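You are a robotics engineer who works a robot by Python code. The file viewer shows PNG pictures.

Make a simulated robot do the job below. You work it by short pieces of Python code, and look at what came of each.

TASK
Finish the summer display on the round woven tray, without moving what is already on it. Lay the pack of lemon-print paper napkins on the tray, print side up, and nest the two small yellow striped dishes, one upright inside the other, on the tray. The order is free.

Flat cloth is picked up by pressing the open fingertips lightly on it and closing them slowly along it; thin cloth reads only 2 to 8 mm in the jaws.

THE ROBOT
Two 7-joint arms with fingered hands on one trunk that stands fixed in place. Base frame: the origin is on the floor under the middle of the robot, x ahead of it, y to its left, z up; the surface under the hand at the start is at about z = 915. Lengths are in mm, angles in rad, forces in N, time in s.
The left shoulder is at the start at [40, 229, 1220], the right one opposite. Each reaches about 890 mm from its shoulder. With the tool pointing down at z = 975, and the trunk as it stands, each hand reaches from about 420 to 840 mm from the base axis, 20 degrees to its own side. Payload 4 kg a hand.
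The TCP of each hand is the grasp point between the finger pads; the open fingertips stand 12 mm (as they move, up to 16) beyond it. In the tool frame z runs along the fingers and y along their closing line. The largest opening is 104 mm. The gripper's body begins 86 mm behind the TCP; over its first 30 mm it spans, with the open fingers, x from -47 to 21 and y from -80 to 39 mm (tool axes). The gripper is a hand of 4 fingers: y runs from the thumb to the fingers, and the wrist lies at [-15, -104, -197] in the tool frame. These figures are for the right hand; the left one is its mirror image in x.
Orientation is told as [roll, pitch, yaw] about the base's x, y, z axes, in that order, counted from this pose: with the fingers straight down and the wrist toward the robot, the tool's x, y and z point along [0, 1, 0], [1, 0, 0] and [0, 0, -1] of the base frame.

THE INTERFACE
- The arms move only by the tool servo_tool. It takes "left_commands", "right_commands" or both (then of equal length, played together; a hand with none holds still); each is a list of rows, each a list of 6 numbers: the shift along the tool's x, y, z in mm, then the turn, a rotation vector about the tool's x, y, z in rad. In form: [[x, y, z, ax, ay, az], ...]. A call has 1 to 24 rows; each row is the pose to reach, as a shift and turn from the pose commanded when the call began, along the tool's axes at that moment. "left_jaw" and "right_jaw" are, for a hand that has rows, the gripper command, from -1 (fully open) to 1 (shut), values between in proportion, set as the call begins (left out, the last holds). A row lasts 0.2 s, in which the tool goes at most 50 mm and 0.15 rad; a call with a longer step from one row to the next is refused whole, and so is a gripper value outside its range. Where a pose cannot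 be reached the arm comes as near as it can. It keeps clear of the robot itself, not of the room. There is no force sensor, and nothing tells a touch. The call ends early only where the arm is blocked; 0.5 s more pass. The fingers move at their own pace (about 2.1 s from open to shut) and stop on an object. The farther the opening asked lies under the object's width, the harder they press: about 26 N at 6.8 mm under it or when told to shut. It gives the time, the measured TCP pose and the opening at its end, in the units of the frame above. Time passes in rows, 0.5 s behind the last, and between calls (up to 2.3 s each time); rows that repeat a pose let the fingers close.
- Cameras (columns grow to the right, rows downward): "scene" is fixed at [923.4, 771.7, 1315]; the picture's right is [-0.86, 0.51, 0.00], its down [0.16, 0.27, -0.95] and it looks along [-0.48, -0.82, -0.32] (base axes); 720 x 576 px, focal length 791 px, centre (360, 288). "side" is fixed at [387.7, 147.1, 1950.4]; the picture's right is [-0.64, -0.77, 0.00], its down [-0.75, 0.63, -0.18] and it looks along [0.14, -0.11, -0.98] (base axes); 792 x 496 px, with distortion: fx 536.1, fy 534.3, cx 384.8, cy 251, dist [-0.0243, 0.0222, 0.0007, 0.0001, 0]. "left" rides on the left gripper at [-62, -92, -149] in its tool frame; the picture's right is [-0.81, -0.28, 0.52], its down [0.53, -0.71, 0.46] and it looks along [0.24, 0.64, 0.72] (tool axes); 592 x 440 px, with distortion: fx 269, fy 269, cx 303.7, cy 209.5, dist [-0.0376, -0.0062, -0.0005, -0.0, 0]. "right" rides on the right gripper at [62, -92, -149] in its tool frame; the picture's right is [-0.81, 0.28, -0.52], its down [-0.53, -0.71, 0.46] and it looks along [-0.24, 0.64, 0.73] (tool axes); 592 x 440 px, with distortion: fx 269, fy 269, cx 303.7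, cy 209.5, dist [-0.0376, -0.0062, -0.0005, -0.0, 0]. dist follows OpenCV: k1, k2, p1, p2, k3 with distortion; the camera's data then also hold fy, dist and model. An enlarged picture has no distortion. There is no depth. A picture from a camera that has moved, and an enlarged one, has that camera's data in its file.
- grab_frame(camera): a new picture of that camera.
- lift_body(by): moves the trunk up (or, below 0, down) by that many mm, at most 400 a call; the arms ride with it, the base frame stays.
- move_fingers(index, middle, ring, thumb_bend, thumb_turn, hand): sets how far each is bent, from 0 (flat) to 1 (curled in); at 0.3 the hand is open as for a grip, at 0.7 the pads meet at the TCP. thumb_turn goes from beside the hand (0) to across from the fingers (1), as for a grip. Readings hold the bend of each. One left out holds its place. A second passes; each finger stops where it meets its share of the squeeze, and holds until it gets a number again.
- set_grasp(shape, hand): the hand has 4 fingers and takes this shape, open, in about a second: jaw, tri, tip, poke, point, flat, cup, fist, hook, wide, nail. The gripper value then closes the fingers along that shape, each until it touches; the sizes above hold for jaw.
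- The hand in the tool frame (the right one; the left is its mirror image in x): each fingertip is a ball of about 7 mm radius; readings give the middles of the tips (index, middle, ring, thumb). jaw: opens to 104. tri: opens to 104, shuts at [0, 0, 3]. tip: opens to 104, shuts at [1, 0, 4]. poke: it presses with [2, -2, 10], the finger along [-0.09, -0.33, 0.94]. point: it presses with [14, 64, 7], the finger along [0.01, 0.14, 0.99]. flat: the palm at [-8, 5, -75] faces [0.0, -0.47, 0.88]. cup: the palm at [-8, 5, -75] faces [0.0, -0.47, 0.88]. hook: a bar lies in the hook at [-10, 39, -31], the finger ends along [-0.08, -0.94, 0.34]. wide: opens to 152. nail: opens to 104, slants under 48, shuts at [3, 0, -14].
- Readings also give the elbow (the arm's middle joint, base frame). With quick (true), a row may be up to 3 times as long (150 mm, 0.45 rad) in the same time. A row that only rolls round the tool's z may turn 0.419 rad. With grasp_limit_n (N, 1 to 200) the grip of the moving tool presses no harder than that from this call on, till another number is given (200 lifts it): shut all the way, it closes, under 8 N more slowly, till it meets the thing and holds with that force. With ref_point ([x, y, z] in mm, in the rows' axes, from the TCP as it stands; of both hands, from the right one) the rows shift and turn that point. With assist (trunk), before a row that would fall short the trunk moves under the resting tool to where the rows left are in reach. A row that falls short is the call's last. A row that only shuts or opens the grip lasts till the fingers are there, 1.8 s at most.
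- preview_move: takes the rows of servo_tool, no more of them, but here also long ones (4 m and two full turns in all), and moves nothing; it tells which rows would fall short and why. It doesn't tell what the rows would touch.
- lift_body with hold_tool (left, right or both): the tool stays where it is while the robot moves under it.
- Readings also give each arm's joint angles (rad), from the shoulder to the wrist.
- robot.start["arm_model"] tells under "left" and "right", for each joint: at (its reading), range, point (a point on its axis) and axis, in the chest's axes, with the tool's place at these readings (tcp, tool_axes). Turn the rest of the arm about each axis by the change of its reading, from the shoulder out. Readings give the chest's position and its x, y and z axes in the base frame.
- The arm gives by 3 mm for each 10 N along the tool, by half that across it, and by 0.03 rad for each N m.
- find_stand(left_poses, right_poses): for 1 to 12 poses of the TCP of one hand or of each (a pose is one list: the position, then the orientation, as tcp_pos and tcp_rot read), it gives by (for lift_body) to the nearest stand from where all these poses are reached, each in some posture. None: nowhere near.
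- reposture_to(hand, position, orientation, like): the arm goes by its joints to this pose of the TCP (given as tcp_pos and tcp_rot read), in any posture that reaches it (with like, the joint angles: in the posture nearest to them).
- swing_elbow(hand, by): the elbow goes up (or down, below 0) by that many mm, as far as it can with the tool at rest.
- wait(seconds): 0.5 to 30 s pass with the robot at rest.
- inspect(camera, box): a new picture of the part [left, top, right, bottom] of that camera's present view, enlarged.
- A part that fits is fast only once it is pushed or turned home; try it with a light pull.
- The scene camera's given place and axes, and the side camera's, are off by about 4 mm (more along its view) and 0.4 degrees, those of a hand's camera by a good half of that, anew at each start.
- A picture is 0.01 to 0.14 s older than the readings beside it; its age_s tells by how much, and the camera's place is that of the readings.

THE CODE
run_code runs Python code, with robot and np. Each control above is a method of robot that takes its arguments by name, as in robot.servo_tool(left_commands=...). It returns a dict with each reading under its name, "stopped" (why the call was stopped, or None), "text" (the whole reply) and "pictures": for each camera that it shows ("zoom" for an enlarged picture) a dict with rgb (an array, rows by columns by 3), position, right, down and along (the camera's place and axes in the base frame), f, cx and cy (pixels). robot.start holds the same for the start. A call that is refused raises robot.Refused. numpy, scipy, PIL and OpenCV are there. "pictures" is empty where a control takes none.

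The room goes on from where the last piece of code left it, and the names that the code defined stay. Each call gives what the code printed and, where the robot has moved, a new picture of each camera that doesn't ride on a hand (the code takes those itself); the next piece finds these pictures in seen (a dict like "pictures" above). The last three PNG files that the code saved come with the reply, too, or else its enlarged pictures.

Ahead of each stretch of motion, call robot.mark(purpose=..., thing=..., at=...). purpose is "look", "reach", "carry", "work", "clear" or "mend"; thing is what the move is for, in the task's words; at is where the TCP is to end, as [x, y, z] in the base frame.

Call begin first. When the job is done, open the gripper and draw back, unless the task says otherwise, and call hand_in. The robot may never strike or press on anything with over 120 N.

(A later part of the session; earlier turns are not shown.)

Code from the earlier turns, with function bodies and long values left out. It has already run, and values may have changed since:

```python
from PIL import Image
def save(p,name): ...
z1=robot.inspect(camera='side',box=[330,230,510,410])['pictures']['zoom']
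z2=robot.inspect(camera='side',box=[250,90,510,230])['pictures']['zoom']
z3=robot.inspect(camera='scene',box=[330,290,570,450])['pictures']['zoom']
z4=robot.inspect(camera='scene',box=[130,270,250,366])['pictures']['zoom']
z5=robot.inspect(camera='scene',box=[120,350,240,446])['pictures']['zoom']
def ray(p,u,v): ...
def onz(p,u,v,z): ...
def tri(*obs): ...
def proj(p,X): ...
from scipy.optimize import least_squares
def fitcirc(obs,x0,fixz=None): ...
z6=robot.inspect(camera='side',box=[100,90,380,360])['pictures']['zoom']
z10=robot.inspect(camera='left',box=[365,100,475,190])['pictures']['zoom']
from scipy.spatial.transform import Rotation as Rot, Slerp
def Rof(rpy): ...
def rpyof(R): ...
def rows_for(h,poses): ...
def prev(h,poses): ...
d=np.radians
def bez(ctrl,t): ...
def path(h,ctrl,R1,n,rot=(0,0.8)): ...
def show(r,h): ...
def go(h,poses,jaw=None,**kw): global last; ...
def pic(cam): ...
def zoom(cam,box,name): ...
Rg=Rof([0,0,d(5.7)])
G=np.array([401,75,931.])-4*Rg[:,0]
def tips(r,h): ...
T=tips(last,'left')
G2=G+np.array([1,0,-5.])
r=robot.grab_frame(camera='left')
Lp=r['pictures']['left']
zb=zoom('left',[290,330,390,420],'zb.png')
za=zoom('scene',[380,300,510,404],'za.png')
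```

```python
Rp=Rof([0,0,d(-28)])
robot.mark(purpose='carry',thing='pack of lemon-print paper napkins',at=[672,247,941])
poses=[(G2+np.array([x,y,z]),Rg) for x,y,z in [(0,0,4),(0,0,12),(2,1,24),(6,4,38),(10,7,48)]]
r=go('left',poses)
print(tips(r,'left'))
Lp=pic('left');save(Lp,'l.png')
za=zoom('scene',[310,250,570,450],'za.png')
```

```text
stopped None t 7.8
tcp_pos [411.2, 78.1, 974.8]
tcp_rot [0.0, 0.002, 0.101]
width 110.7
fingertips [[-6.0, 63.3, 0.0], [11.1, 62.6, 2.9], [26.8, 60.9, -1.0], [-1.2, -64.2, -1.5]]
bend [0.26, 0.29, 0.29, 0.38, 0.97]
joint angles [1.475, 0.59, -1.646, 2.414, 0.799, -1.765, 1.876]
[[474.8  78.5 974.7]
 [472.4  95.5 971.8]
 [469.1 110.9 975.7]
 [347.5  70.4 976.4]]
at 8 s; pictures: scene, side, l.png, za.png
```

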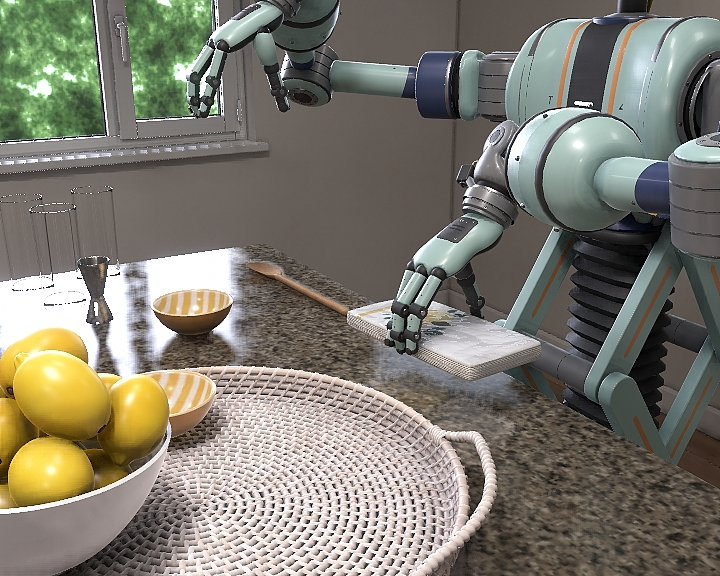

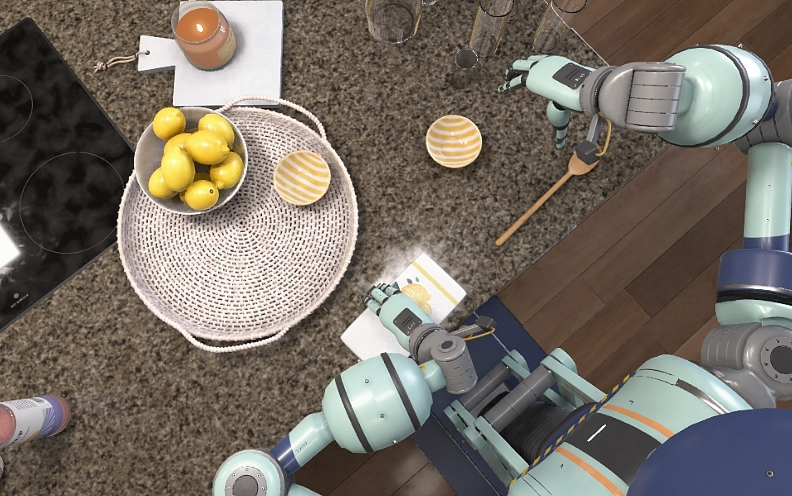

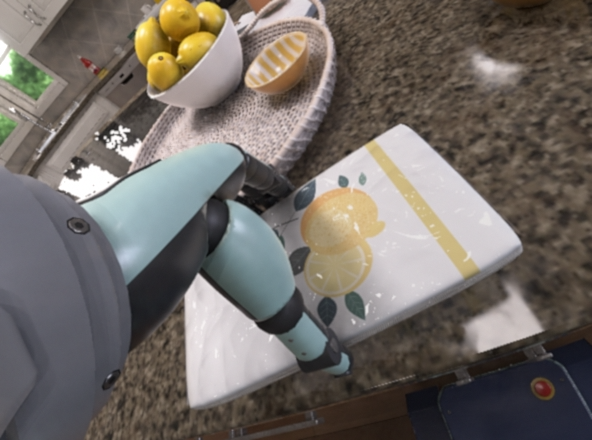

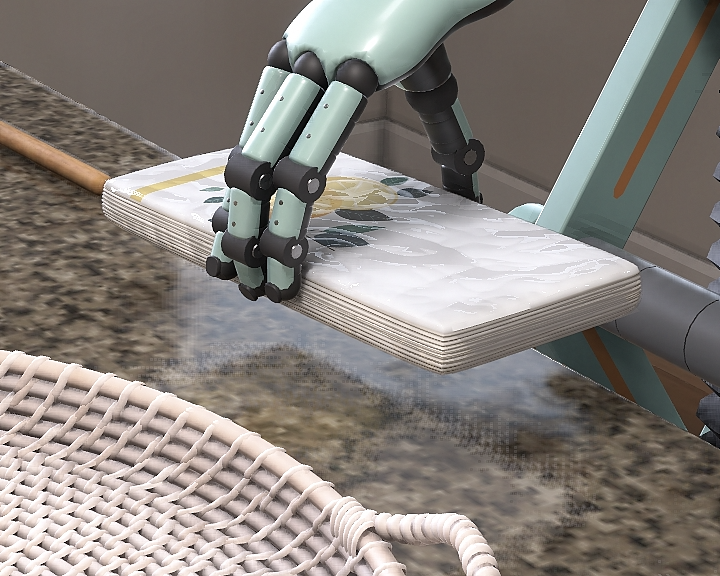

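```python
Sp=pic('side')
zs=zoom('side',[330,230,510,410],'zs.png')
a,ea=tri((Lp,402,124),(za,105,182)); c,ec=tri((Lp,190,408),(za,640,268))
print(a,ea,c,ec)
```

```text
[473.9 -20.6 978.2] [0.5, 0.5] [344.2 180.  980.9] [0.4, 0.4]
at 8 s; pictures: zs.png
```

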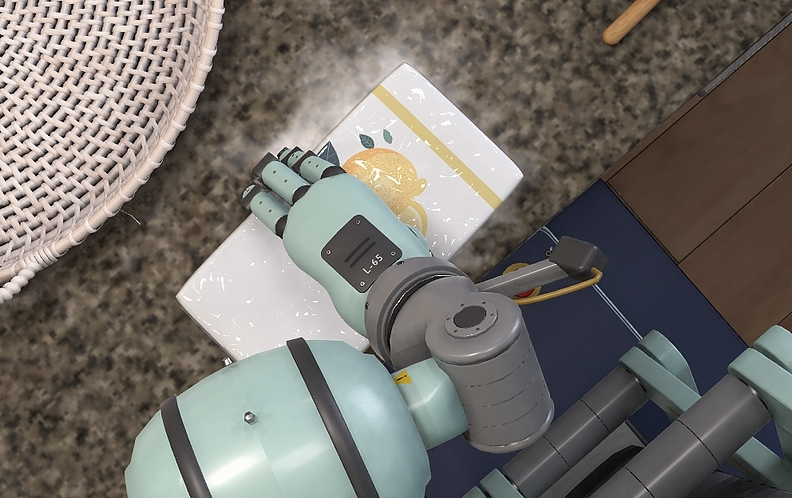

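```python
Pc=np.array([671,250,0.])
Pp=Pc-1.8*Rp[:,0]+2*Rp[:,1]; Pp[2]=941
poses=path('left',[[450,105,1045],[Pp[0],Pp[1],1050],[Pp[0],Pp[1],1020],Pp+[0,0,4]],Rp,15,rot=(0.05,0.8))+[(Pp,Rp)]
# clearance check of pack underside against tray rim
for p,R in poses:
    cs=np.array([p+R@np.array([x+1.8,y-2,15]) for x in np.linspace(-108,108,15) for y in np.linspace(-55,55,7)])
    rr=np.hypot(cs[:,0]-753,cs[:,1]-208)
    print(p,'over rim' if ((rr>200)&(rr<240)).any() else '', round(cs[:,2].min()), round(rr.max()))
prev('left',poses)
robot.mark(purpose='carry',thing='pack of lemon-print paper napkins',at=[float(x) for x in Pp])
r=go('left',poses)
print(tips(r,'left'))
Lp=pic('left');save(Lp,'l.png')
za=zoom('scene',[150,340,510,576],'za.png')
```

```text
[417.5  81.6 981.7]  967 450
[428.   88.8 992.1]  977 438
[ 444.    99.5 1002.8]  988 420
[ 464.7  113.1 1012.3] over rim 997 399
[ 489.   129.  1020.2] over rim 1005 374
[ 515.8  146.6 1026.2] over rim 1011 347
[ 544.3  165.  1030. ] over rim 1015 317
[ 573.3  183.8 1031.4] over rim 1016 287
[ 601.9  202.4 1029.7] over rim 1015 258
[ 628.9  219.8 1024.1] over rim 1009 229
[ 652.   234.7 1012.3] over rim 997 205
[666.6 244.1 992.6]  978 189
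[671.2 247.  971.4]  956 184
[671.9 247.4 954.9]  940 183
[671.9 247.5 945. ]  930 183
[671.9 247.5 941. ]  926 183
every row is in reach
left fingertips at the last pose, as now bent (base frame): [[725.0, 212.0, 942.0], [731.0, 228.0, 939.0], [737.0, 242.0, 943.0], [614.0, 276.0, 943.0]]
stopped None t 11.4
tcp_pos [670.6, 246.7, 941.8]
tcp_rot [-0.001, 0.003, -0.489]
width 108.8
fingertips [[-6.0, 64.6, 1.3], [11.0, 60.3, 3.1], [28.6, 60.3, -0.3], [-0.3, -66.1, -1.4]]
bend [0.26, 0.29, 0.3, 0.38, 0.97]
joint angles [1.395, 0.82, -1.518, 1.414, 1.368, -0.826, 0.145]
[[724.8 211.1 940.3]
 [729.  228.1 938.5]
 [737.3 243.6 941.9]
 [612.1 277.5 943.4]]
at 11 s; pictures: scene, side, l.png, za.png
```

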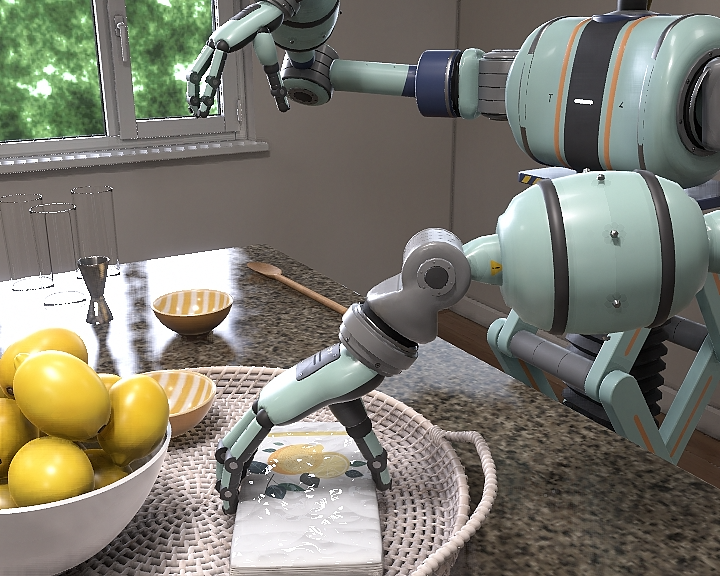

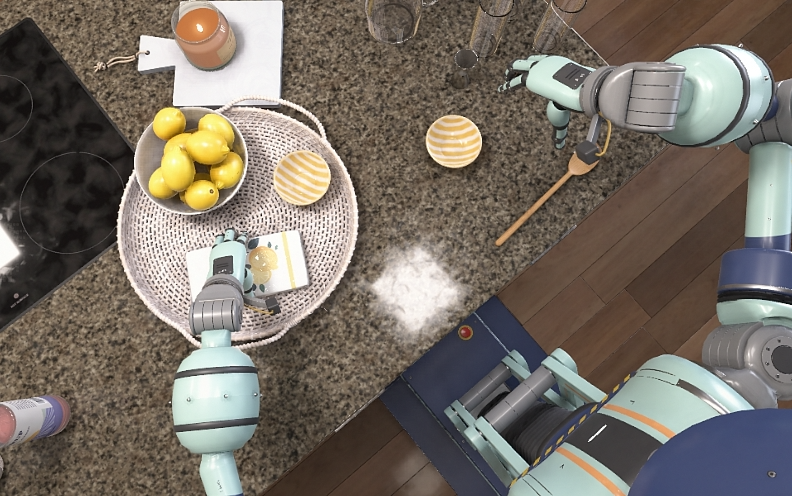

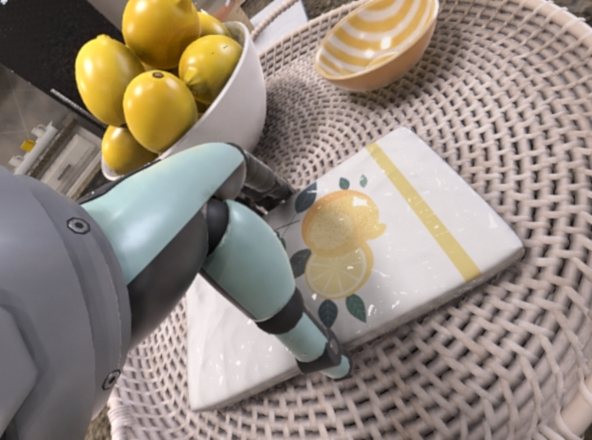

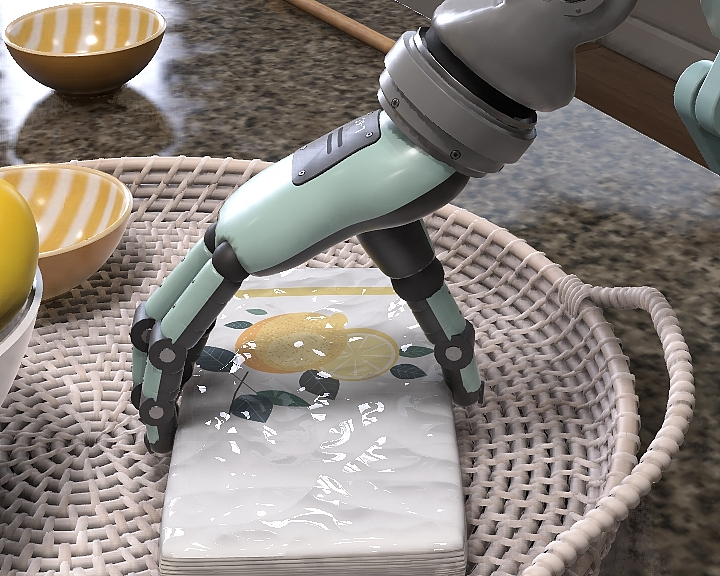

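```python
Lpark=np.array([520,300,1140.])
robot.mark(purpose='clear',thing='pack of lemon-print paper napkins',at=[float(x) for x in Lpark])
poses=[(Pp,Rp)]*3+path('left',[Pp+[0,0,70],Pp+[-25,15,120],Lpark],Rof([0,0,d(-10)]),10,rot=(0.3,1))
print(np.array([p for p,R in poses]))
prev('left',poses)
r=go('left',poses,jaw=-0.8)
za=zoom('side',[100,90,380,360],'za.png')
```

```text
[[ 671.9  247.5  941. ]
 [ 671.9  247.5  941. ]
 [ 671.9  247.5  941. ]
 [ 671.6  247.6  953.4]
 [ 669.4  248.8  975.4]
 [ 661.8  252.3 1003.5]
 [ 646.2  258.6 1033.3]
 [ 623.7  266.9 1060.9]
 [ 597.6  275.8 1085.1]
 [ 571.5  284.3 1105.5]
 [ 548.1  291.6 1121.9]
 [ 530.2  297.  1133.6]
 [ 520.   300.  1140. ]]
every row is in reach
left fingertips at the last pose, as now bent (base frame): [[581.0, 283.0, 1140.0], [580.0, 300.0, 1138.0], [583.0, 317.0, 1141.0], [454.0, 311.0, 1141.0]]
stopped None t 15.5
tcp_pos [518.8, 300.2, 1140.9]
tcp_rot [0.001, 0.0, -0.174]
width 139.0
fingertips [[-6.0, 75.0, -7.6], [11.0, 74.9, -5.8], [28.0, 75.6, -10.1], [0.2, -76.7, -9.5]]
bend [0.2, 0.21, 0.19, 0.0, 1.0]
joint angles [1.791, 1.229, -1.442, 2.053, 1.384, -1.314, 0.684]
at 16 s; pictures: scene, side, za.png
```

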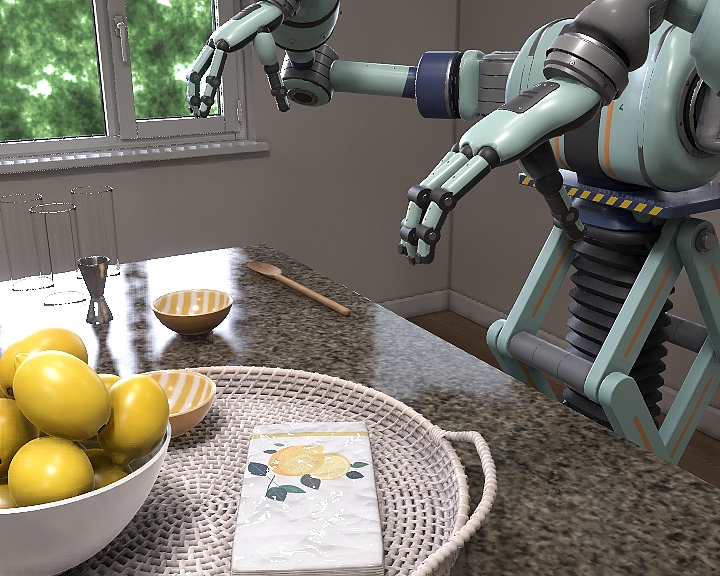

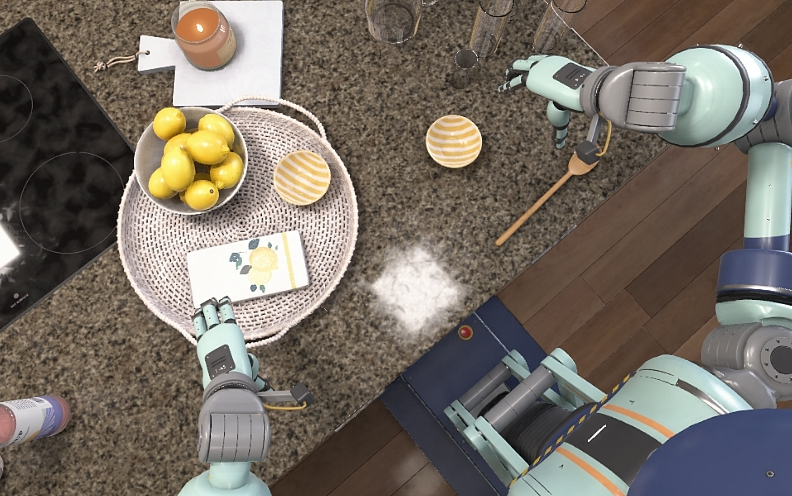

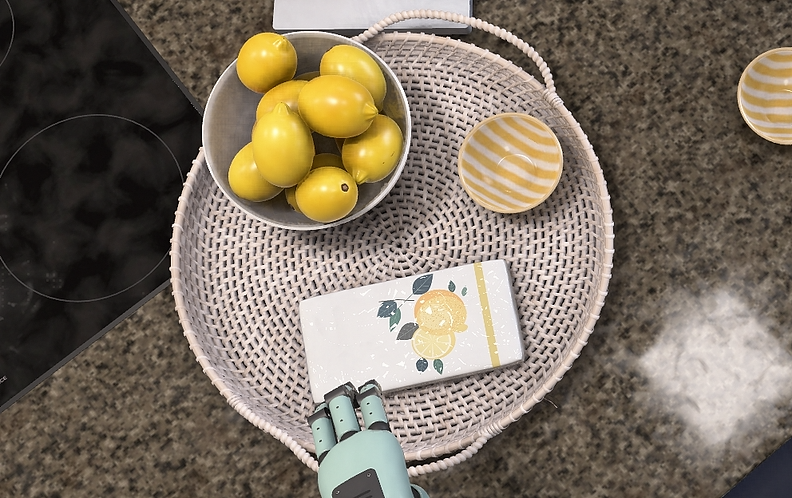

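```python
Ra=Rof([0,d(-1.8),0])
Ac=np.array([608.5,-214,0.])
GA=Ac+5.5*Ra[:,0]; GA[2]=953
poses=path('right',[[560,-224,1150],[GA[0],GA[1],1100],[GA[0],GA[1],1040],GA],Ra,13)
print(np.array([p for p,R in poses]))
for yw in (0,-5):
    Rb=Rof([0,d(-1.8),d(yw)])
    prev('right',[poses[6],poses[-1],(GA+[0,0,90],Ra),([735,67,1050],Rb),([735,67,970],Rb)])
robot.mark(purpose='reach',thing='small yellow striped dish on the counter',at=[float(x) for x in GA])
r=robot.set_grasp(shape='wide',hand='right'); show(r,'right')
r=go('right',poses,jaw=-0.8)
print(tips(r,'right'))
Rp_=pic('right');save(Rp_,'r.png')
za=zoom('scene',[110,240,260,360],'za.png')
zs=zoom('side',[400,90,520,190],'zs.png')
```

```text
[[ 513.9 -239.7 1203. ]
 [ 524.  -236.3 1191.5]
 [ 537.4 -231.8 1175.9]
 [ 552.9 -226.6 1156.8]
 [ 569.1 -221.3 1134.3]
 [ 583.9 -216.5 1108.8]
 [ 595.4 -212.7 1080.8]
 [ 602.8 -210.3 1052. ]
 [ 606.5 -209.1 1024.1]
 [ 608.  -208.7  999. ]
 [ 608.4 -208.5  977.9]
 [ 608.5 -208.5  962.2]
 [ 608.5 -208.5  953. ]]
every row is in reach
right fingertips at the last pose, as now bent (base frame): [[792.0, 74.0, 970.0], [794.0, 57.0, 969.0], [793.0, 40.0, 973.0], [676.0, 68.0, 967.0]]
every row is in reach
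right fingertips at the last pose, as now bent (base frame): [[793.0, 69.0, 970.0], [792.0, 52.0, 969.0], [791.0, 35.0, 973.0], [676.0, 73.0, 967.0]]
stopped None t 16.4
tcp_pos [509.4, -242.4, 1209.9]
tcp_rot [-0.003, 0.002, -0.003]
width 151.0
fingertips [[5.9, 82.5, -14.6], [-10.8, 82.3, -13.1], [-27.9, 80.8, -14.7], [-0.6, -83.3, -15.4]]
bend [0.14, 0.16, 0.14, 0.0, 1.0]
joint angles [1.573, 0.934, -0.942, 2.046, -1.876, 1.803, -2.187]
stopped None t 19.5
tcp_pos [608.7, -206.3, 952.4]
tcp_rot [-0.002, -0.027, -0.001]
width 136.3
fingertips [[5.9, 74.7, -7.6], [-11.3, 74.4, -6.5], [-27.7, 76.2, -9.8], [0.0, -76.5, -8.0]]
bend [0.2, 0.21, 0.19, 0.0, 1.0]
joint angles [1.154, 0.822, -1.216, 1.841, -2.402, 1.292, -2.138]
[[ 683.2 -200.5  962. ]
 [ 682.9 -217.7  960.9]
 [ 684.6 -234.1  964.3]
 [ 532.  -206.2  958.3]]
at 20 s; pictures: scene, side, r.png, za.png, zs.png
```

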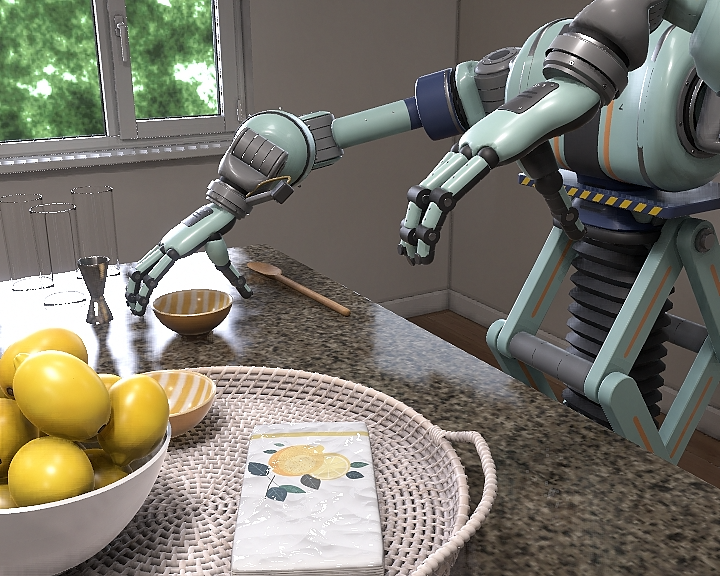

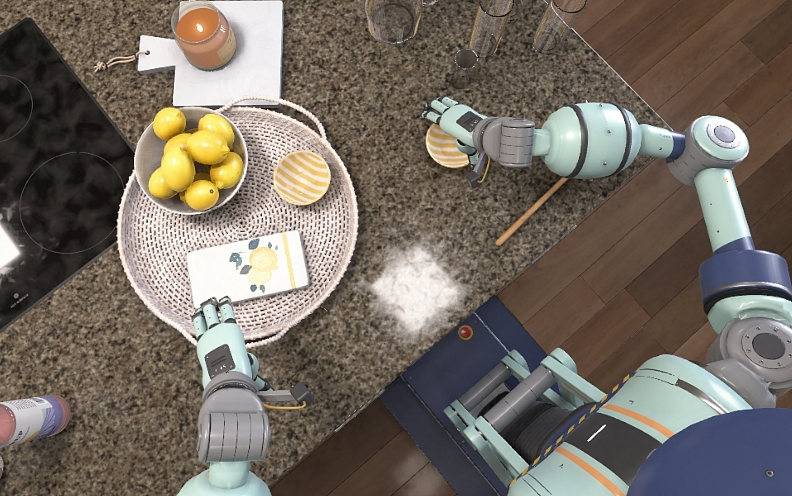

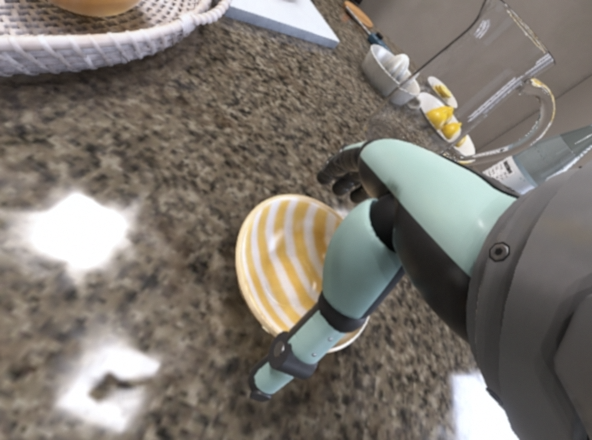

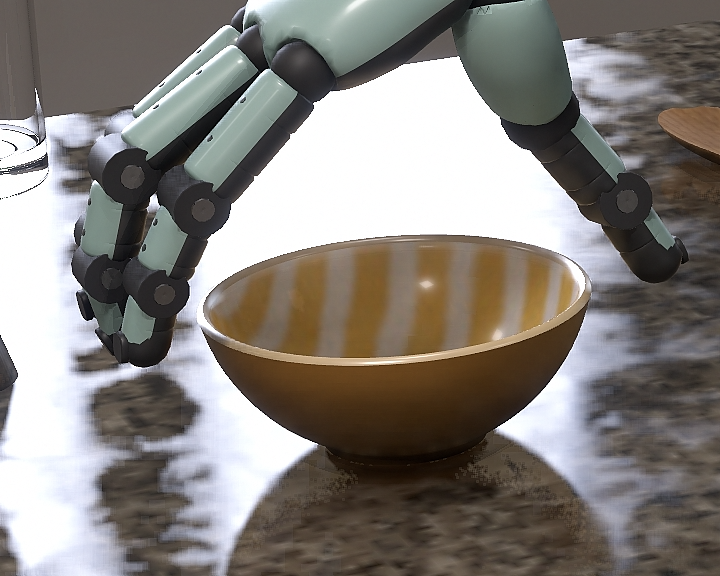

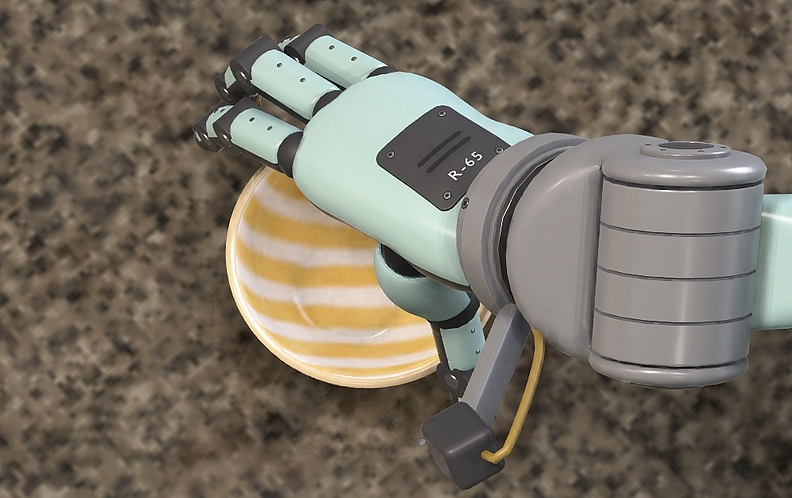

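```python
T=tips(last,'right')
print('scene',proj(za,T)); print('side',proj(zs,T))
zr=zoom('right',[210,140,410,410],'zr.png'); print('hand',proj(zr,T))
from PIL import ImageDraw
def overlay(p,name,circles=(),pts=()):
    im=Image.fromarray(np.asarray(p['rgb']).astype(np.uint8)).copy(); D=ImageDraw.Draw(im)
    t=np.linspace(0,2*np.pi,60)
    for (cx,cy,r,z),col in circles:
        for u,v in proj(p,np.stack([cx+r*np.cos(t),cy+r*np.sin(t),np.full_like(t,z)],1)): D.ellipse([u-1,v-1,u+1,v+1],fill=col)
    for X in pts:
        u,v=proj(p,X)[0]; rr=7*p['f']/np.dot(X-p['position'],p['along']); D.ellipse([u-rr,v-rr,u+rr,v+rr],outline='lime')
    im.save(name)
overlay(zr,'zr_o.png',[((607.1,-213.3,55,956),'red')],T)
overlay(za,'za_o.png',[((607.1,-213.3,55,956),'red')],T)
```

```text
scene [[134.  336.8]
 [117.9 321.5]
 [ 94.3 293.6]
 [649.5 251.3]]
side [[216.6 131.1]
 [249.6 106.8]
 [278.7  75.3]
 [478.7 404.2]]
hand [[319.4  64.6]
 [343.7  84.3]
 [371.8  95.8]
 [220.3 402.8]]
at 20 s; pictures: zr.png, zr_o.png, za_o.png
```

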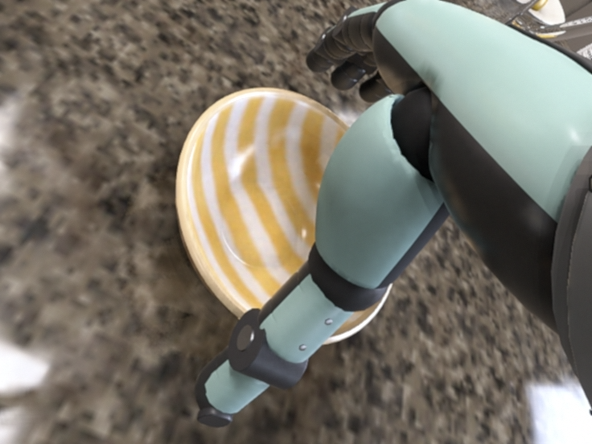

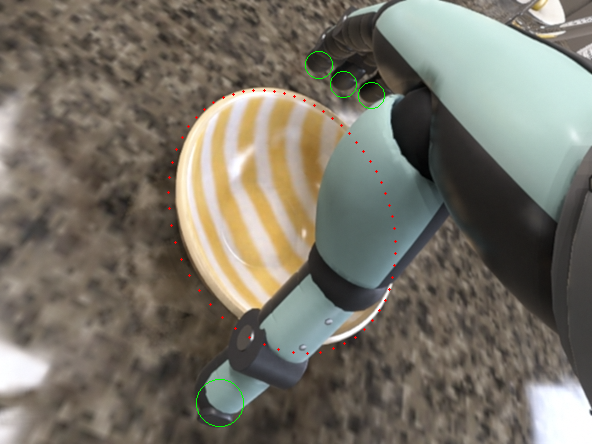

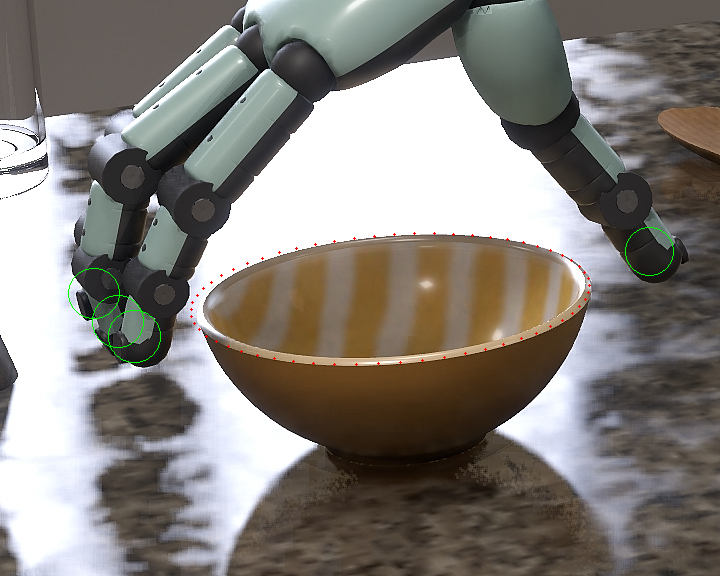

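```python
GA2=GA+np.array([0,-3,-3.])
robot.mark(purpose='reach',thing='small yellow striped dish on the counter',at=[float(x) for x in GA2])
r=go('right',[(GA2,Ra)]*6,jaw=1,grasp_limit_n=10)
T=tips(r,'right');print(T)
zr=zoom('right',[210,140,410,410],'zr.png')
za=zoom('scene',[110,240,260,360],'za.png')
```

```text
stopped None t 22.0
tcp_pos [608.7, -211.5, 951.4]
tcp_rot [-0.002, -0.027, -0.001]
width 107.3
fingertips [[6.1, 57.1, 2.5], [-11.2, 53.3, 3.4], [-27.6, 51.4, -0.3], [0.7, -61.8, 1.2]]
bend [0.32, 0.34, 0.36, 0.38, 0.97]
joint angles [1.148, 0.831, -1.216, 1.845, -2.403, 1.285, -2.138]
[[ 665.9 -205.5  950.4]
 [ 662.1 -222.8  949.5]
 [ 660.  -239.2  953.1]
 [ 547.  -210.7  948.5]]
at 22 s; pictures: scene, side, zr.png, za.png
```

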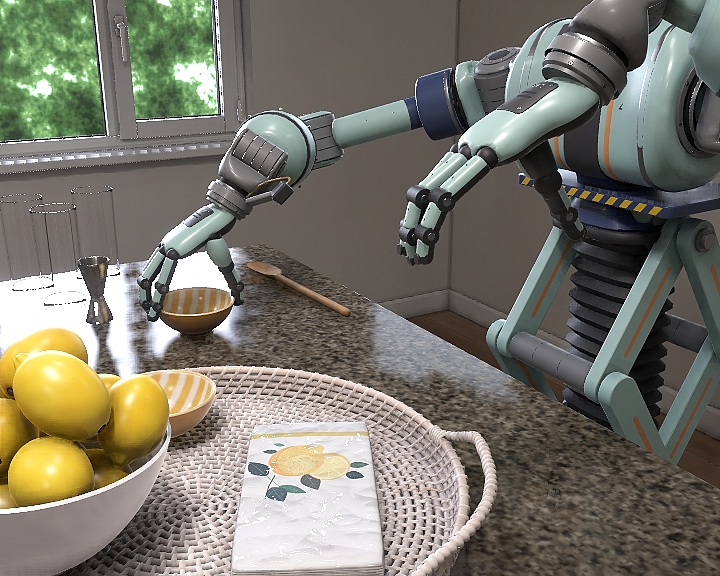

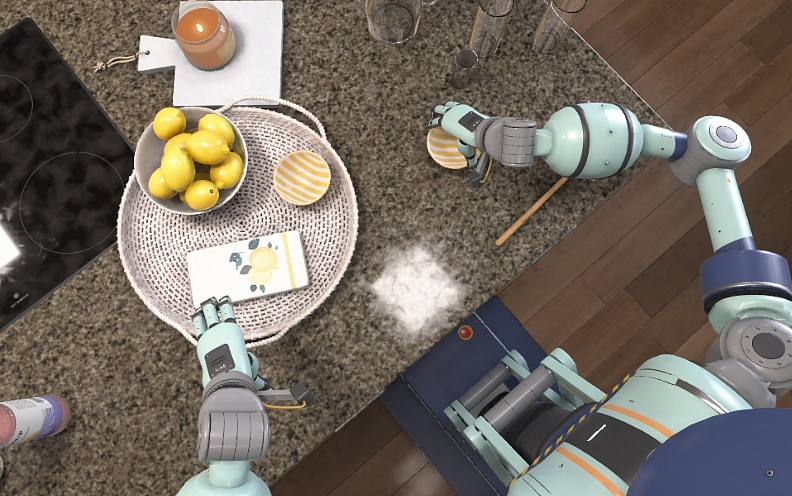

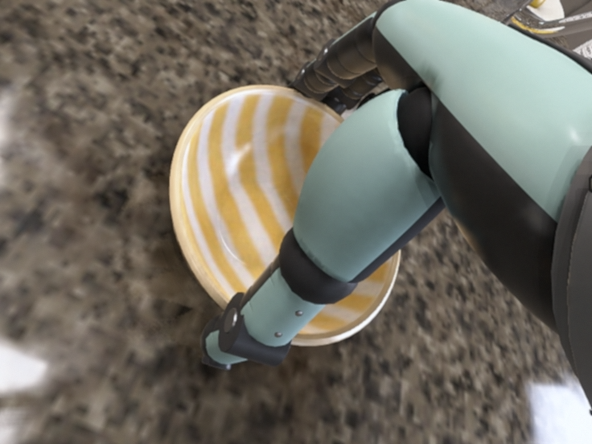

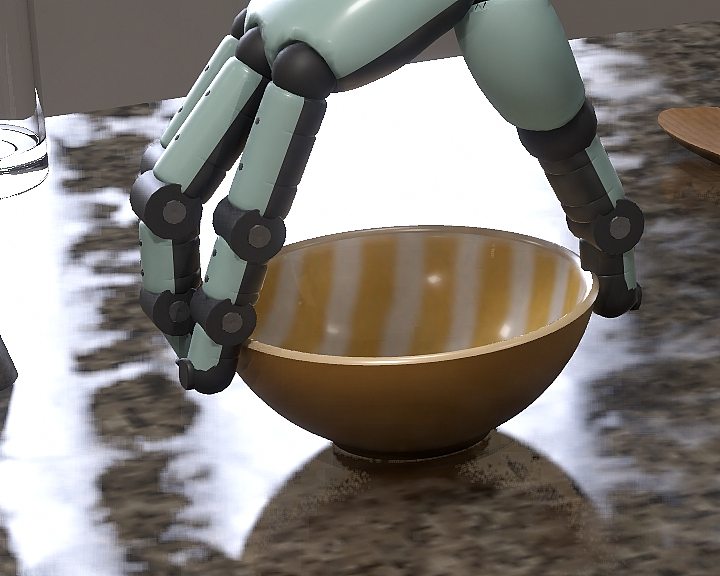

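```python
robot.mark(purpose='carry',thing='small yellow striped dish',at=[737,66,978])
poses=[(GA2+np.array([x,y,z]),Ra) for x,y,z in [(0,0,4),(0,0,13),(1,2,27),(3,7,43),(6,13,55)]]
r=go('right',poses)
T=tips(r,'right');print(T)
zr=zoom('right',[210,140,410,410],'zr.png')
za=zoom('scene',[110,210,260,330],'za.png')
zs=zoom('side',[390,80,510,180],'zs.png')
```

```text
stopped None t 24.0
tcp_pos [615.5, -198.1, 1005.0]
tcp_rot [-0.002, -0.027, -0.001]
width 102.9
fingertips [[5.9, 56.4, 2.5], [-11.2, 53.3, 3.4], [-27.6, 51.4, -0.3], [0.1, -62.4, -0.1]]
bend [0.33, 0.34, 0.36, 0.38, 0.97]
joint angles [1.248, 0.792, -1.185, 1.841, -2.323, 1.384, -2.161]
[[ 672.  -192.3 1004. ]
 [ 668.9 -209.4 1003.1]
 [ 666.8 -225.8 1006.7]
 [ 553.1 -197.9 1003.4]]
at 24 s; pictures: scene, side, zr.png, za.png, zs.png
```

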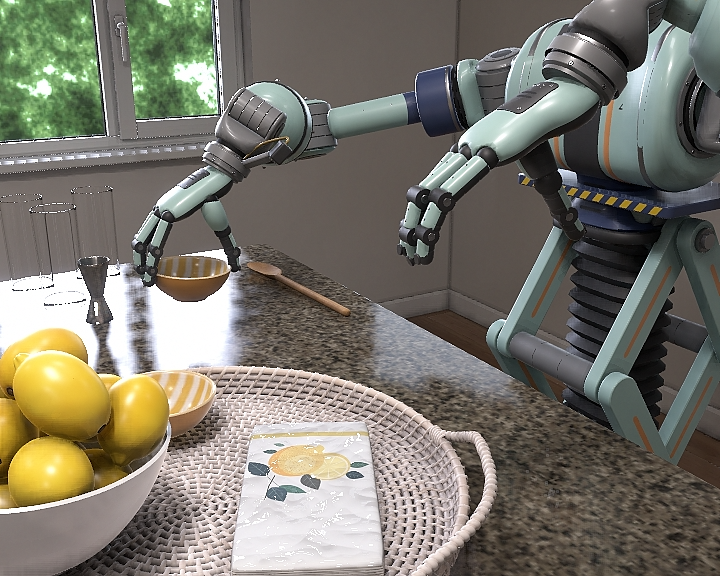

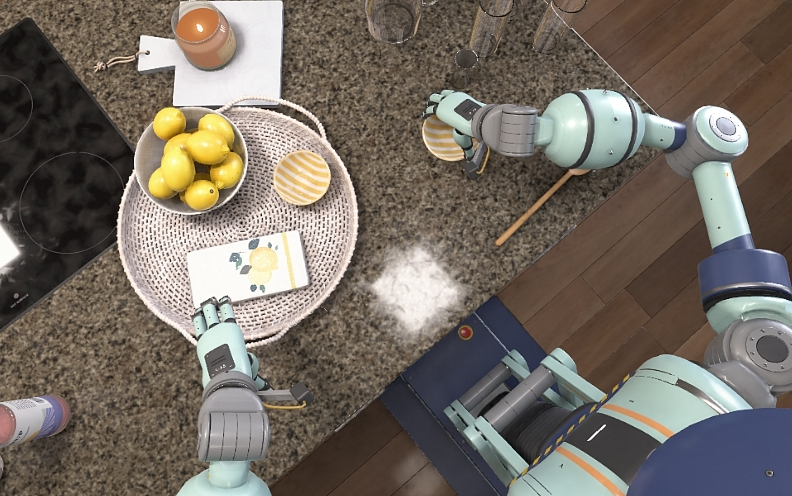

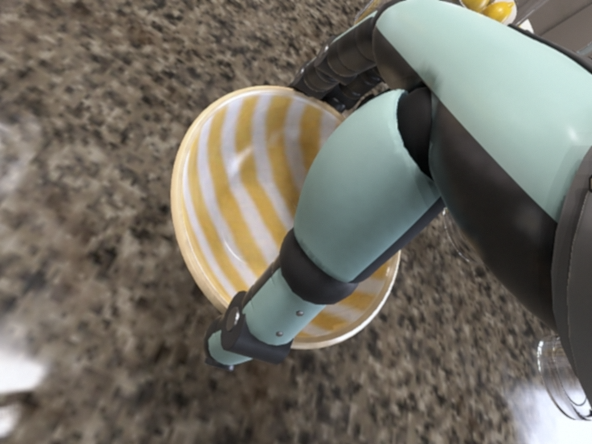

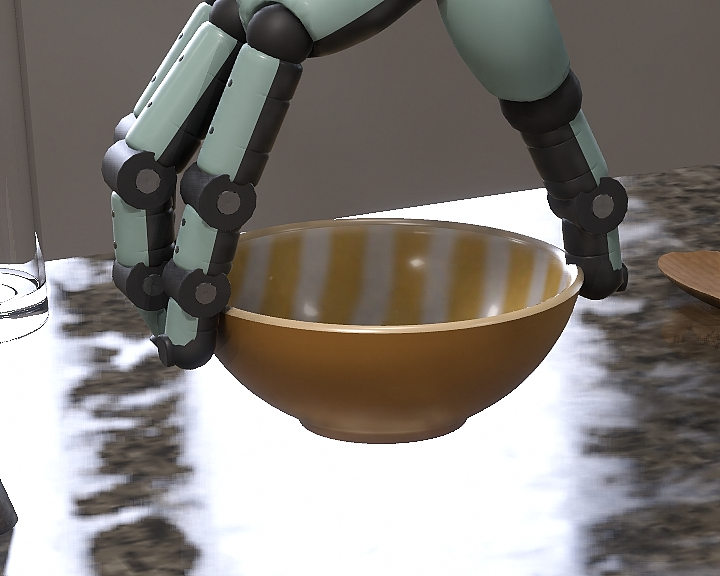

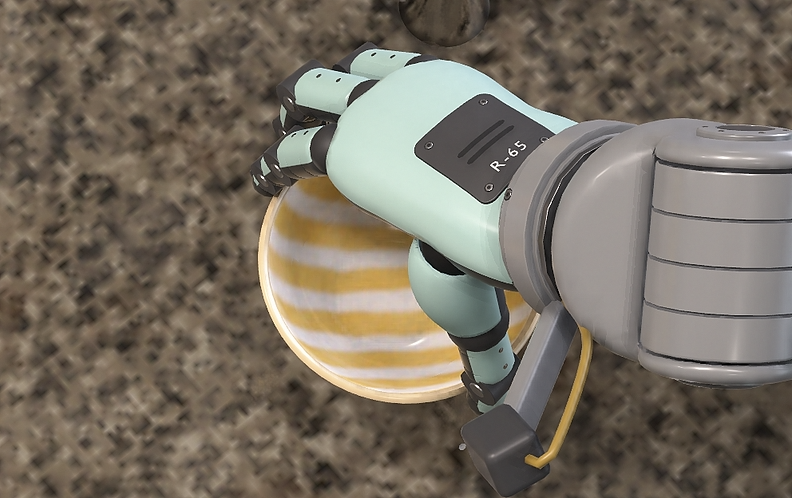

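```python
def circ3(q,r,n=721):
    t=np.linspace(0,2*np.pi,n); Rm=Rot.from_rotvec([q[3],q[4],0]).as_matrix()
    return np.array(q[:3])+np.stack([r*np.cos(t),r*np.sin(t),0*t],1)@Rm.T
def fit3(obs,x0,r=54.7):
    def res(q):
        C=circ3(q,r); out=[]
        for p,pts in obs:
            uv=proj(p,C); scale=np.linalg.norm(np.array(q[:3])-p['position'])/p['f']
            s=uv[1:]-uv[:-1]
            for a in pts:
                a=np.array(a,float); tt=np.clip(((a-uv[:-1])*s).sum(1)/(s*s).sum(1),0,1)
                out.append(np.linalg.norm(uv[:-1]+s*tt[:,None]-a,axis=1).min()*scale)
        return np.array(out)
    rr=least_squares(res,x0,x_scale=[1,1,1,.02,.02]); q=rr.x
    print('centre',q[:3],'tilt about x,y deg',np.degrees(q[3:]),'res',np.abs(rr.fun).max()); return q
oa=(za,[(584,275),(400,219),(300,223),(500,229),(560,248),(380,332),(300,327),(240,314),(470,326),(550,306)])
os_=(zs,[(258,262),(268,205),(275,328),(320,378),(400,403),(455,397)])
or_=(zr,[(171,195),(190,128),(260,86),(300,93),(186,262),(215,306),(310,349),(360,328),(392,287),(401,255)])
q=fit3([oa,os_],[611,-203,1012,0.01,0.01]); q2=fit3([oa,os_,or_],[611,-203,1012,0.01,0.01]); q3=fit3([or_],[611,-203,1012,0.01,0.01])
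print('ref: the same fit on the dish as it stood')
fit3([(z2,[(535,190),(706,193),(620,112),(622,273),(560,134),(681,135),(561,250),(681,250)]),(z4,[(126,215),(620,180),(420,113),(330,277),(200,262),(500,252),(250,131),(550,129)])],[607,-213,956,0.01,0.01])
fit3([(z2,[(71,303),(245,303),(158,220),(158,387),(97,245),(219,244),(97,362),(220,362)]),(z5,[(579,232),(300,118),(200,127),(450,133),(400,376),(500,334),(530,165)])],[735,62,968,0.01,0.01])
print('handle',[tri((z6,*a),(z10,*b)) for a,b in [((553,100),(435,50))]])
print([onz(z6,*uv,985) for uv in [(553,95),(530,50),(480,22),(420,13),(370,35)]])
```

```text
centre [ 610.8 -201.5 1009.3] tilt about x,y deg [-0.9 -3.5] res 0.7581676774007159
centre [ 613.2 -202.9 1009.8] tilt about x,y deg [-1.4 -3.7] res 3.375753706429285
centre [ 615.3 -204.2 1009.7] tilt about x,y deg [-1.9 -3.7] res 0.6301105872593523
ref: the same fit on the dish as it stood
centre [ 607.1 -213.3  956.2] tilt about x,y deg [-0.4 -0.6] res 1.1929885283466553
centre [735.4  62.8 968.7] tilt about x,y deg [-0.2 -0.7] res 1.4423990792174481
handle [(array([764.3, -18.1, 956.8]), [1.9, 1.9])]
[array([758.9, -15.3, 985. ]), array([813.2, -28. , 985. ]), array([871.7,  -7.2, 985. ]), array([920.4,  35.2, 985. ]), array([934.4,  90.6, 985. ])]
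at 24 s; pictures: none, as the robot has not moved
```

```python
off_tool=Rof(last['right_tcp_rot']).T@(q[:3]-np.array(last['right_tcp_pos']))
Rb=Rof([d(0.6),d(-0.6),d(-3)])
Bc=np.array([735.4,62.8,968.7])
PB=Bc+[0,0,14]-Rb@off_tool-np.array([0.8,0.3,0]); print(off_tool,PB)
H=PB+[0,0,20]
poses=path('right',[[635,-155,1060],[H[0],H[1]-10,1075],[H[0],H[1],1050],H],Rb,15,rot=(0.05,0.8))
for p,R in poses:
    c=p+R@off_tool; print(p,'dist to B',round(np.hypot(*(c-Bc)[:2])),'foot above B rim',round(c[2]-42-Bc[2]))
prev('right',poses+[(PB,Rb)])
robot.mark(purpose='carry',thing='small yellow striped dish',at=[float(x) for x in PB])
r=go('right',poses)
T=tips(r,'right');print(T)
zr=zoom('right',[200,140,410,410],'zr.png')
za=zoom('scene',[100,320,250,440],'za.png')
zs=zoom('side',[240,125,360,225],'zs.png')
```

```text
[-3.4 -4.5 -4.4] [739.4  65.7 978.4]
[ 617.2 -192.7 1011.1] dist to B 287 foot above B rim 5
[ 622.5 -181.8 1019.3] dist to B 275 foot above B rim 13
[ 630.2 -166.  1027.8] dist to B 257 foot above B rim 21
[ 639.9 -146.  1035.7] dist to B 235 foot above B rim 29
[ 651.1 -122.8 1042.7] dist to B 209 foot above B rim 36
[ 663.5  -97.2 1048.4] dist to B 180 foot above B rim 42
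[ 676.6  -70.2 1052.7] dist to B 150 foot above B rim 46
[ 689.9  -42.5 1055.3] dist to B 120 foot above B rim 49
[ 702.9  -15.1 1056. ] dist to B 89 foot above B rim 50
[ 715.2   11.  1054.1] dist to B 60 foot above B rim 48
[ 726.2   34.8 1048.7] dist to B 34 foot above B rim 42
[ 734.6   53.8 1037.9] dist to B 13 foot above B rim 31
[ 738.6   63.4 1021.6] dist to B 3 foot above B rim 15
[ 739.3   65.5 1007.2] dist to B 1 foot above B rim 1
[739.4  65.7 998.4] dist to B 1 foot above B rim -8
every row is in reach
right fingertips at the last pose, as now bent (base frame): [[795.0, 70.0, 977.0], [792.0, 53.0, 976.0], [789.0, 36.0, 980.0], [677.0, 70.0, 979.0]]
stopped None t 27.5
tcp_pos [738.9, 66.5, 998.8]
tcp_rot [0.006, -0.009, -0.048]
width 104.7
fingertips [[6.0, 56.9, 2.4], [-11.2, 53.3, 3.4], [-27.3, 52.7, -0.6], [0.6, -61.9, 0.0]]
bend [0.32, 0.34, 0.36, 0.38, 0.97]
joint angles [1.484, -0.138, -1.408, 0.684, -2.288, 1.187, -2.185]
[[796.   69.8 996.9]
 [791.6  52.8 995.8]
 [790.2  36.7 999.7]
 [677.1  70.1 998.2]]
at 28 s; pictures: scene, side, zr.png, za.png, zs.png
```

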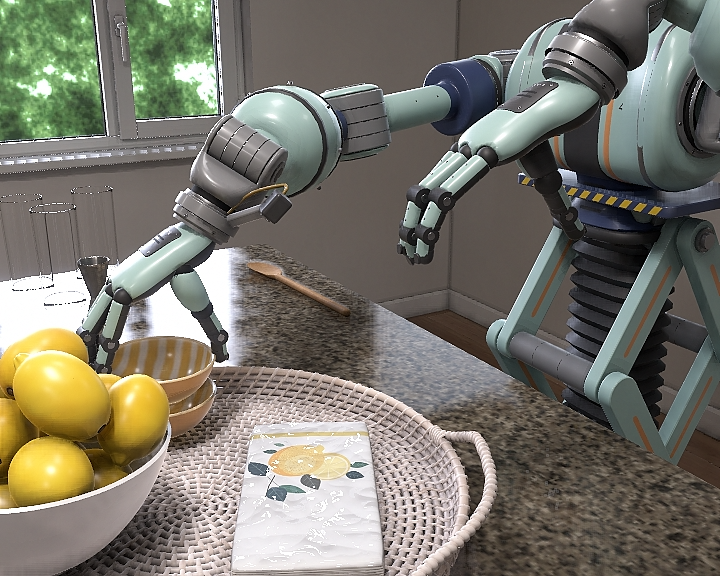

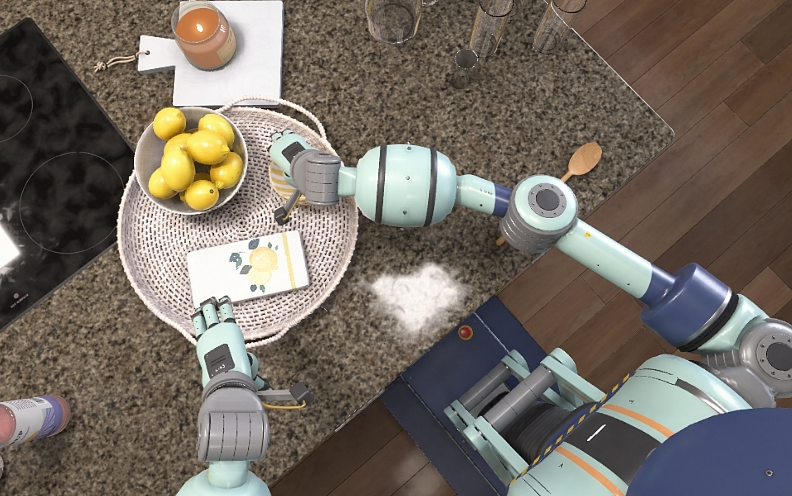

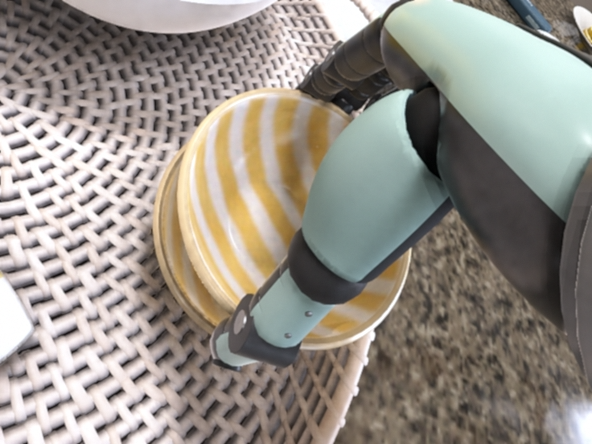

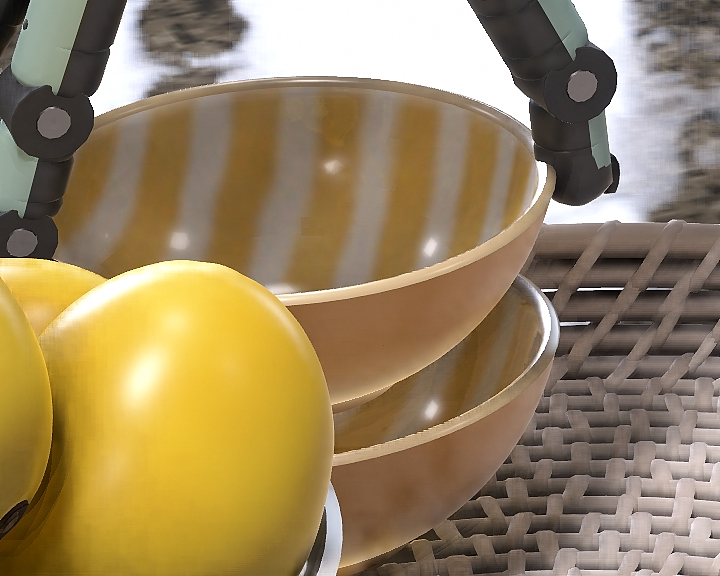

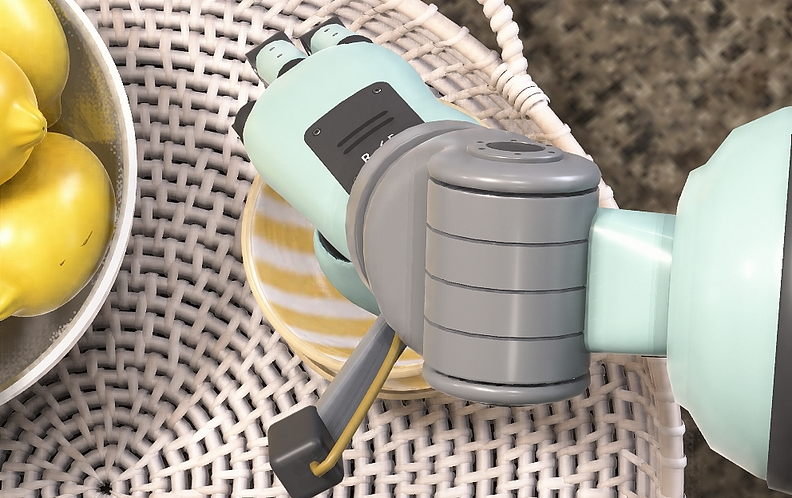

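```python
oa=(za,[(555,180),(330,76),(200,85),(110,110),(440,90),(510,118),(300,304),(400,287),(480,257),(535,219)])
os_=(zs,[(242,240),(250,195),(255,297),(285,343),(320,372),(400,392)])
qa=fit3([oa,os_],[735,62,1003,0.01,0.01])
zl=zoom('left',[380,130,520,250],'zl.png')
Lp=pic('left'); save(Lp,'l.png')
orA=(zr,[(177,200),(195,133),(265,88),(300,92),(192,265),(220,305),(320,350),(370,330),(402,290),(411,255)])
qr=fit3([orA],[735,62,1003,0.01,0.01])
print('B in hand cam',fitcirc([(zr,[(153,222),(160,180),(178,152),(162,270),(185,310),(205,330)])],[735,62,54.7,968],fixz=969))
overlay(zr,'zr_o.png',[((qr[0],qr[1],54.7,969),'red')])
```

```text
centre [ 732.7   65.4 1006.1] tilt about x,y deg [-2.2 -2.4] res 2.6410355768742186
centre [ 738.3   60.3 1003.2] tilt about x,y deg [-3.4 -2.3] res 0.373130603400796
B in hand cam (array([738.7,  61. ,  54.2]), np.float64(0.3947569668797868))
at 28 s; pictures: zl.png, l.png, zr_o.png
```

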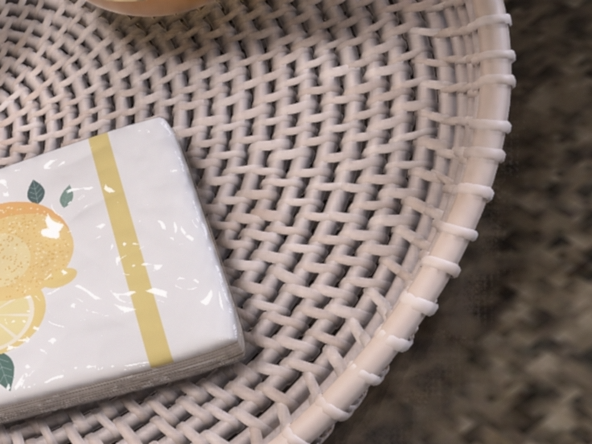

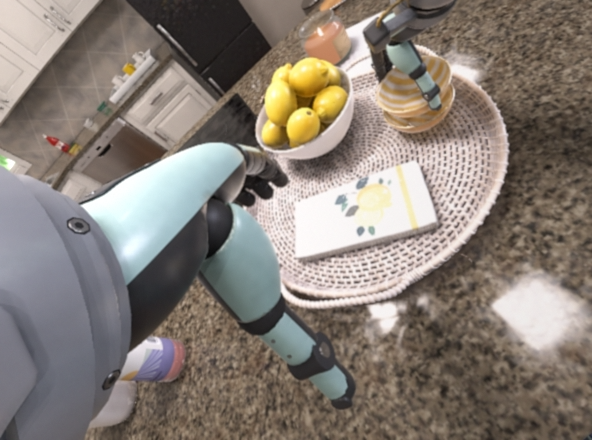

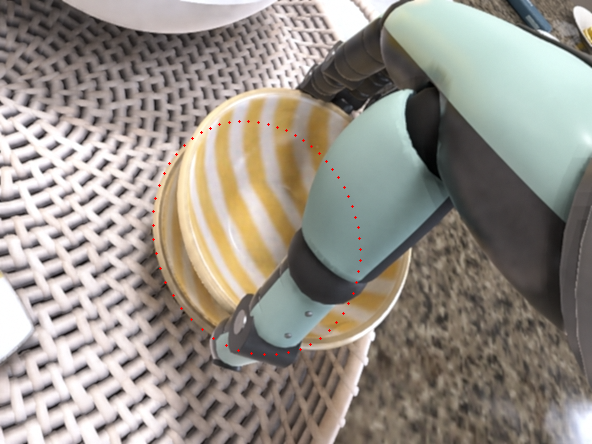

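```python
Rb2=Rof([d(2.2),d(-0.4),d(-3)])
PB2=PB+np.array([0,0.3,-0.4])
robot.mark(purpose='carry',thing='small yellow striped dish',at=[float(x) for x in PB2])
poses=path('right',[PB2],Rb2,5,rot=(0,0.7))
r=go('right',poses)
T=tips(r,'right');print(T)
zr=zoom('right',[200,140,410,410],'zr.png')
za=zoom('scene',[100,320,250,440],'za.png')
zl=zoom('left',[365,40,475,140],'zl.png')
```

```text
stopped None t 28.9
tcp_pos [739.1, 67.8, 978.4]
tcp_rot [0.032, -0.004, -0.05]
width 104.7
fingertips [[6.0, 56.9, 2.4], [-11.2, 53.3, 3.4], [-27.3, 52.7, -0.6], [0.6, -61.9, 0.0]]
bend [0.32, 0.34, 0.36, 0.38, 0.97]
joint angles [1.45, -0.131, -1.415, 0.684, -2.293, 1.147, -2.168]
[[796.2  71.  976.4]
 [791.8  54.1 974.9]
 [790.4  37.9 978.3]
 [677.3  71.5 978.2]]
at 29 s; pictures: scene, side, zr.png, za.png, zl.png
```

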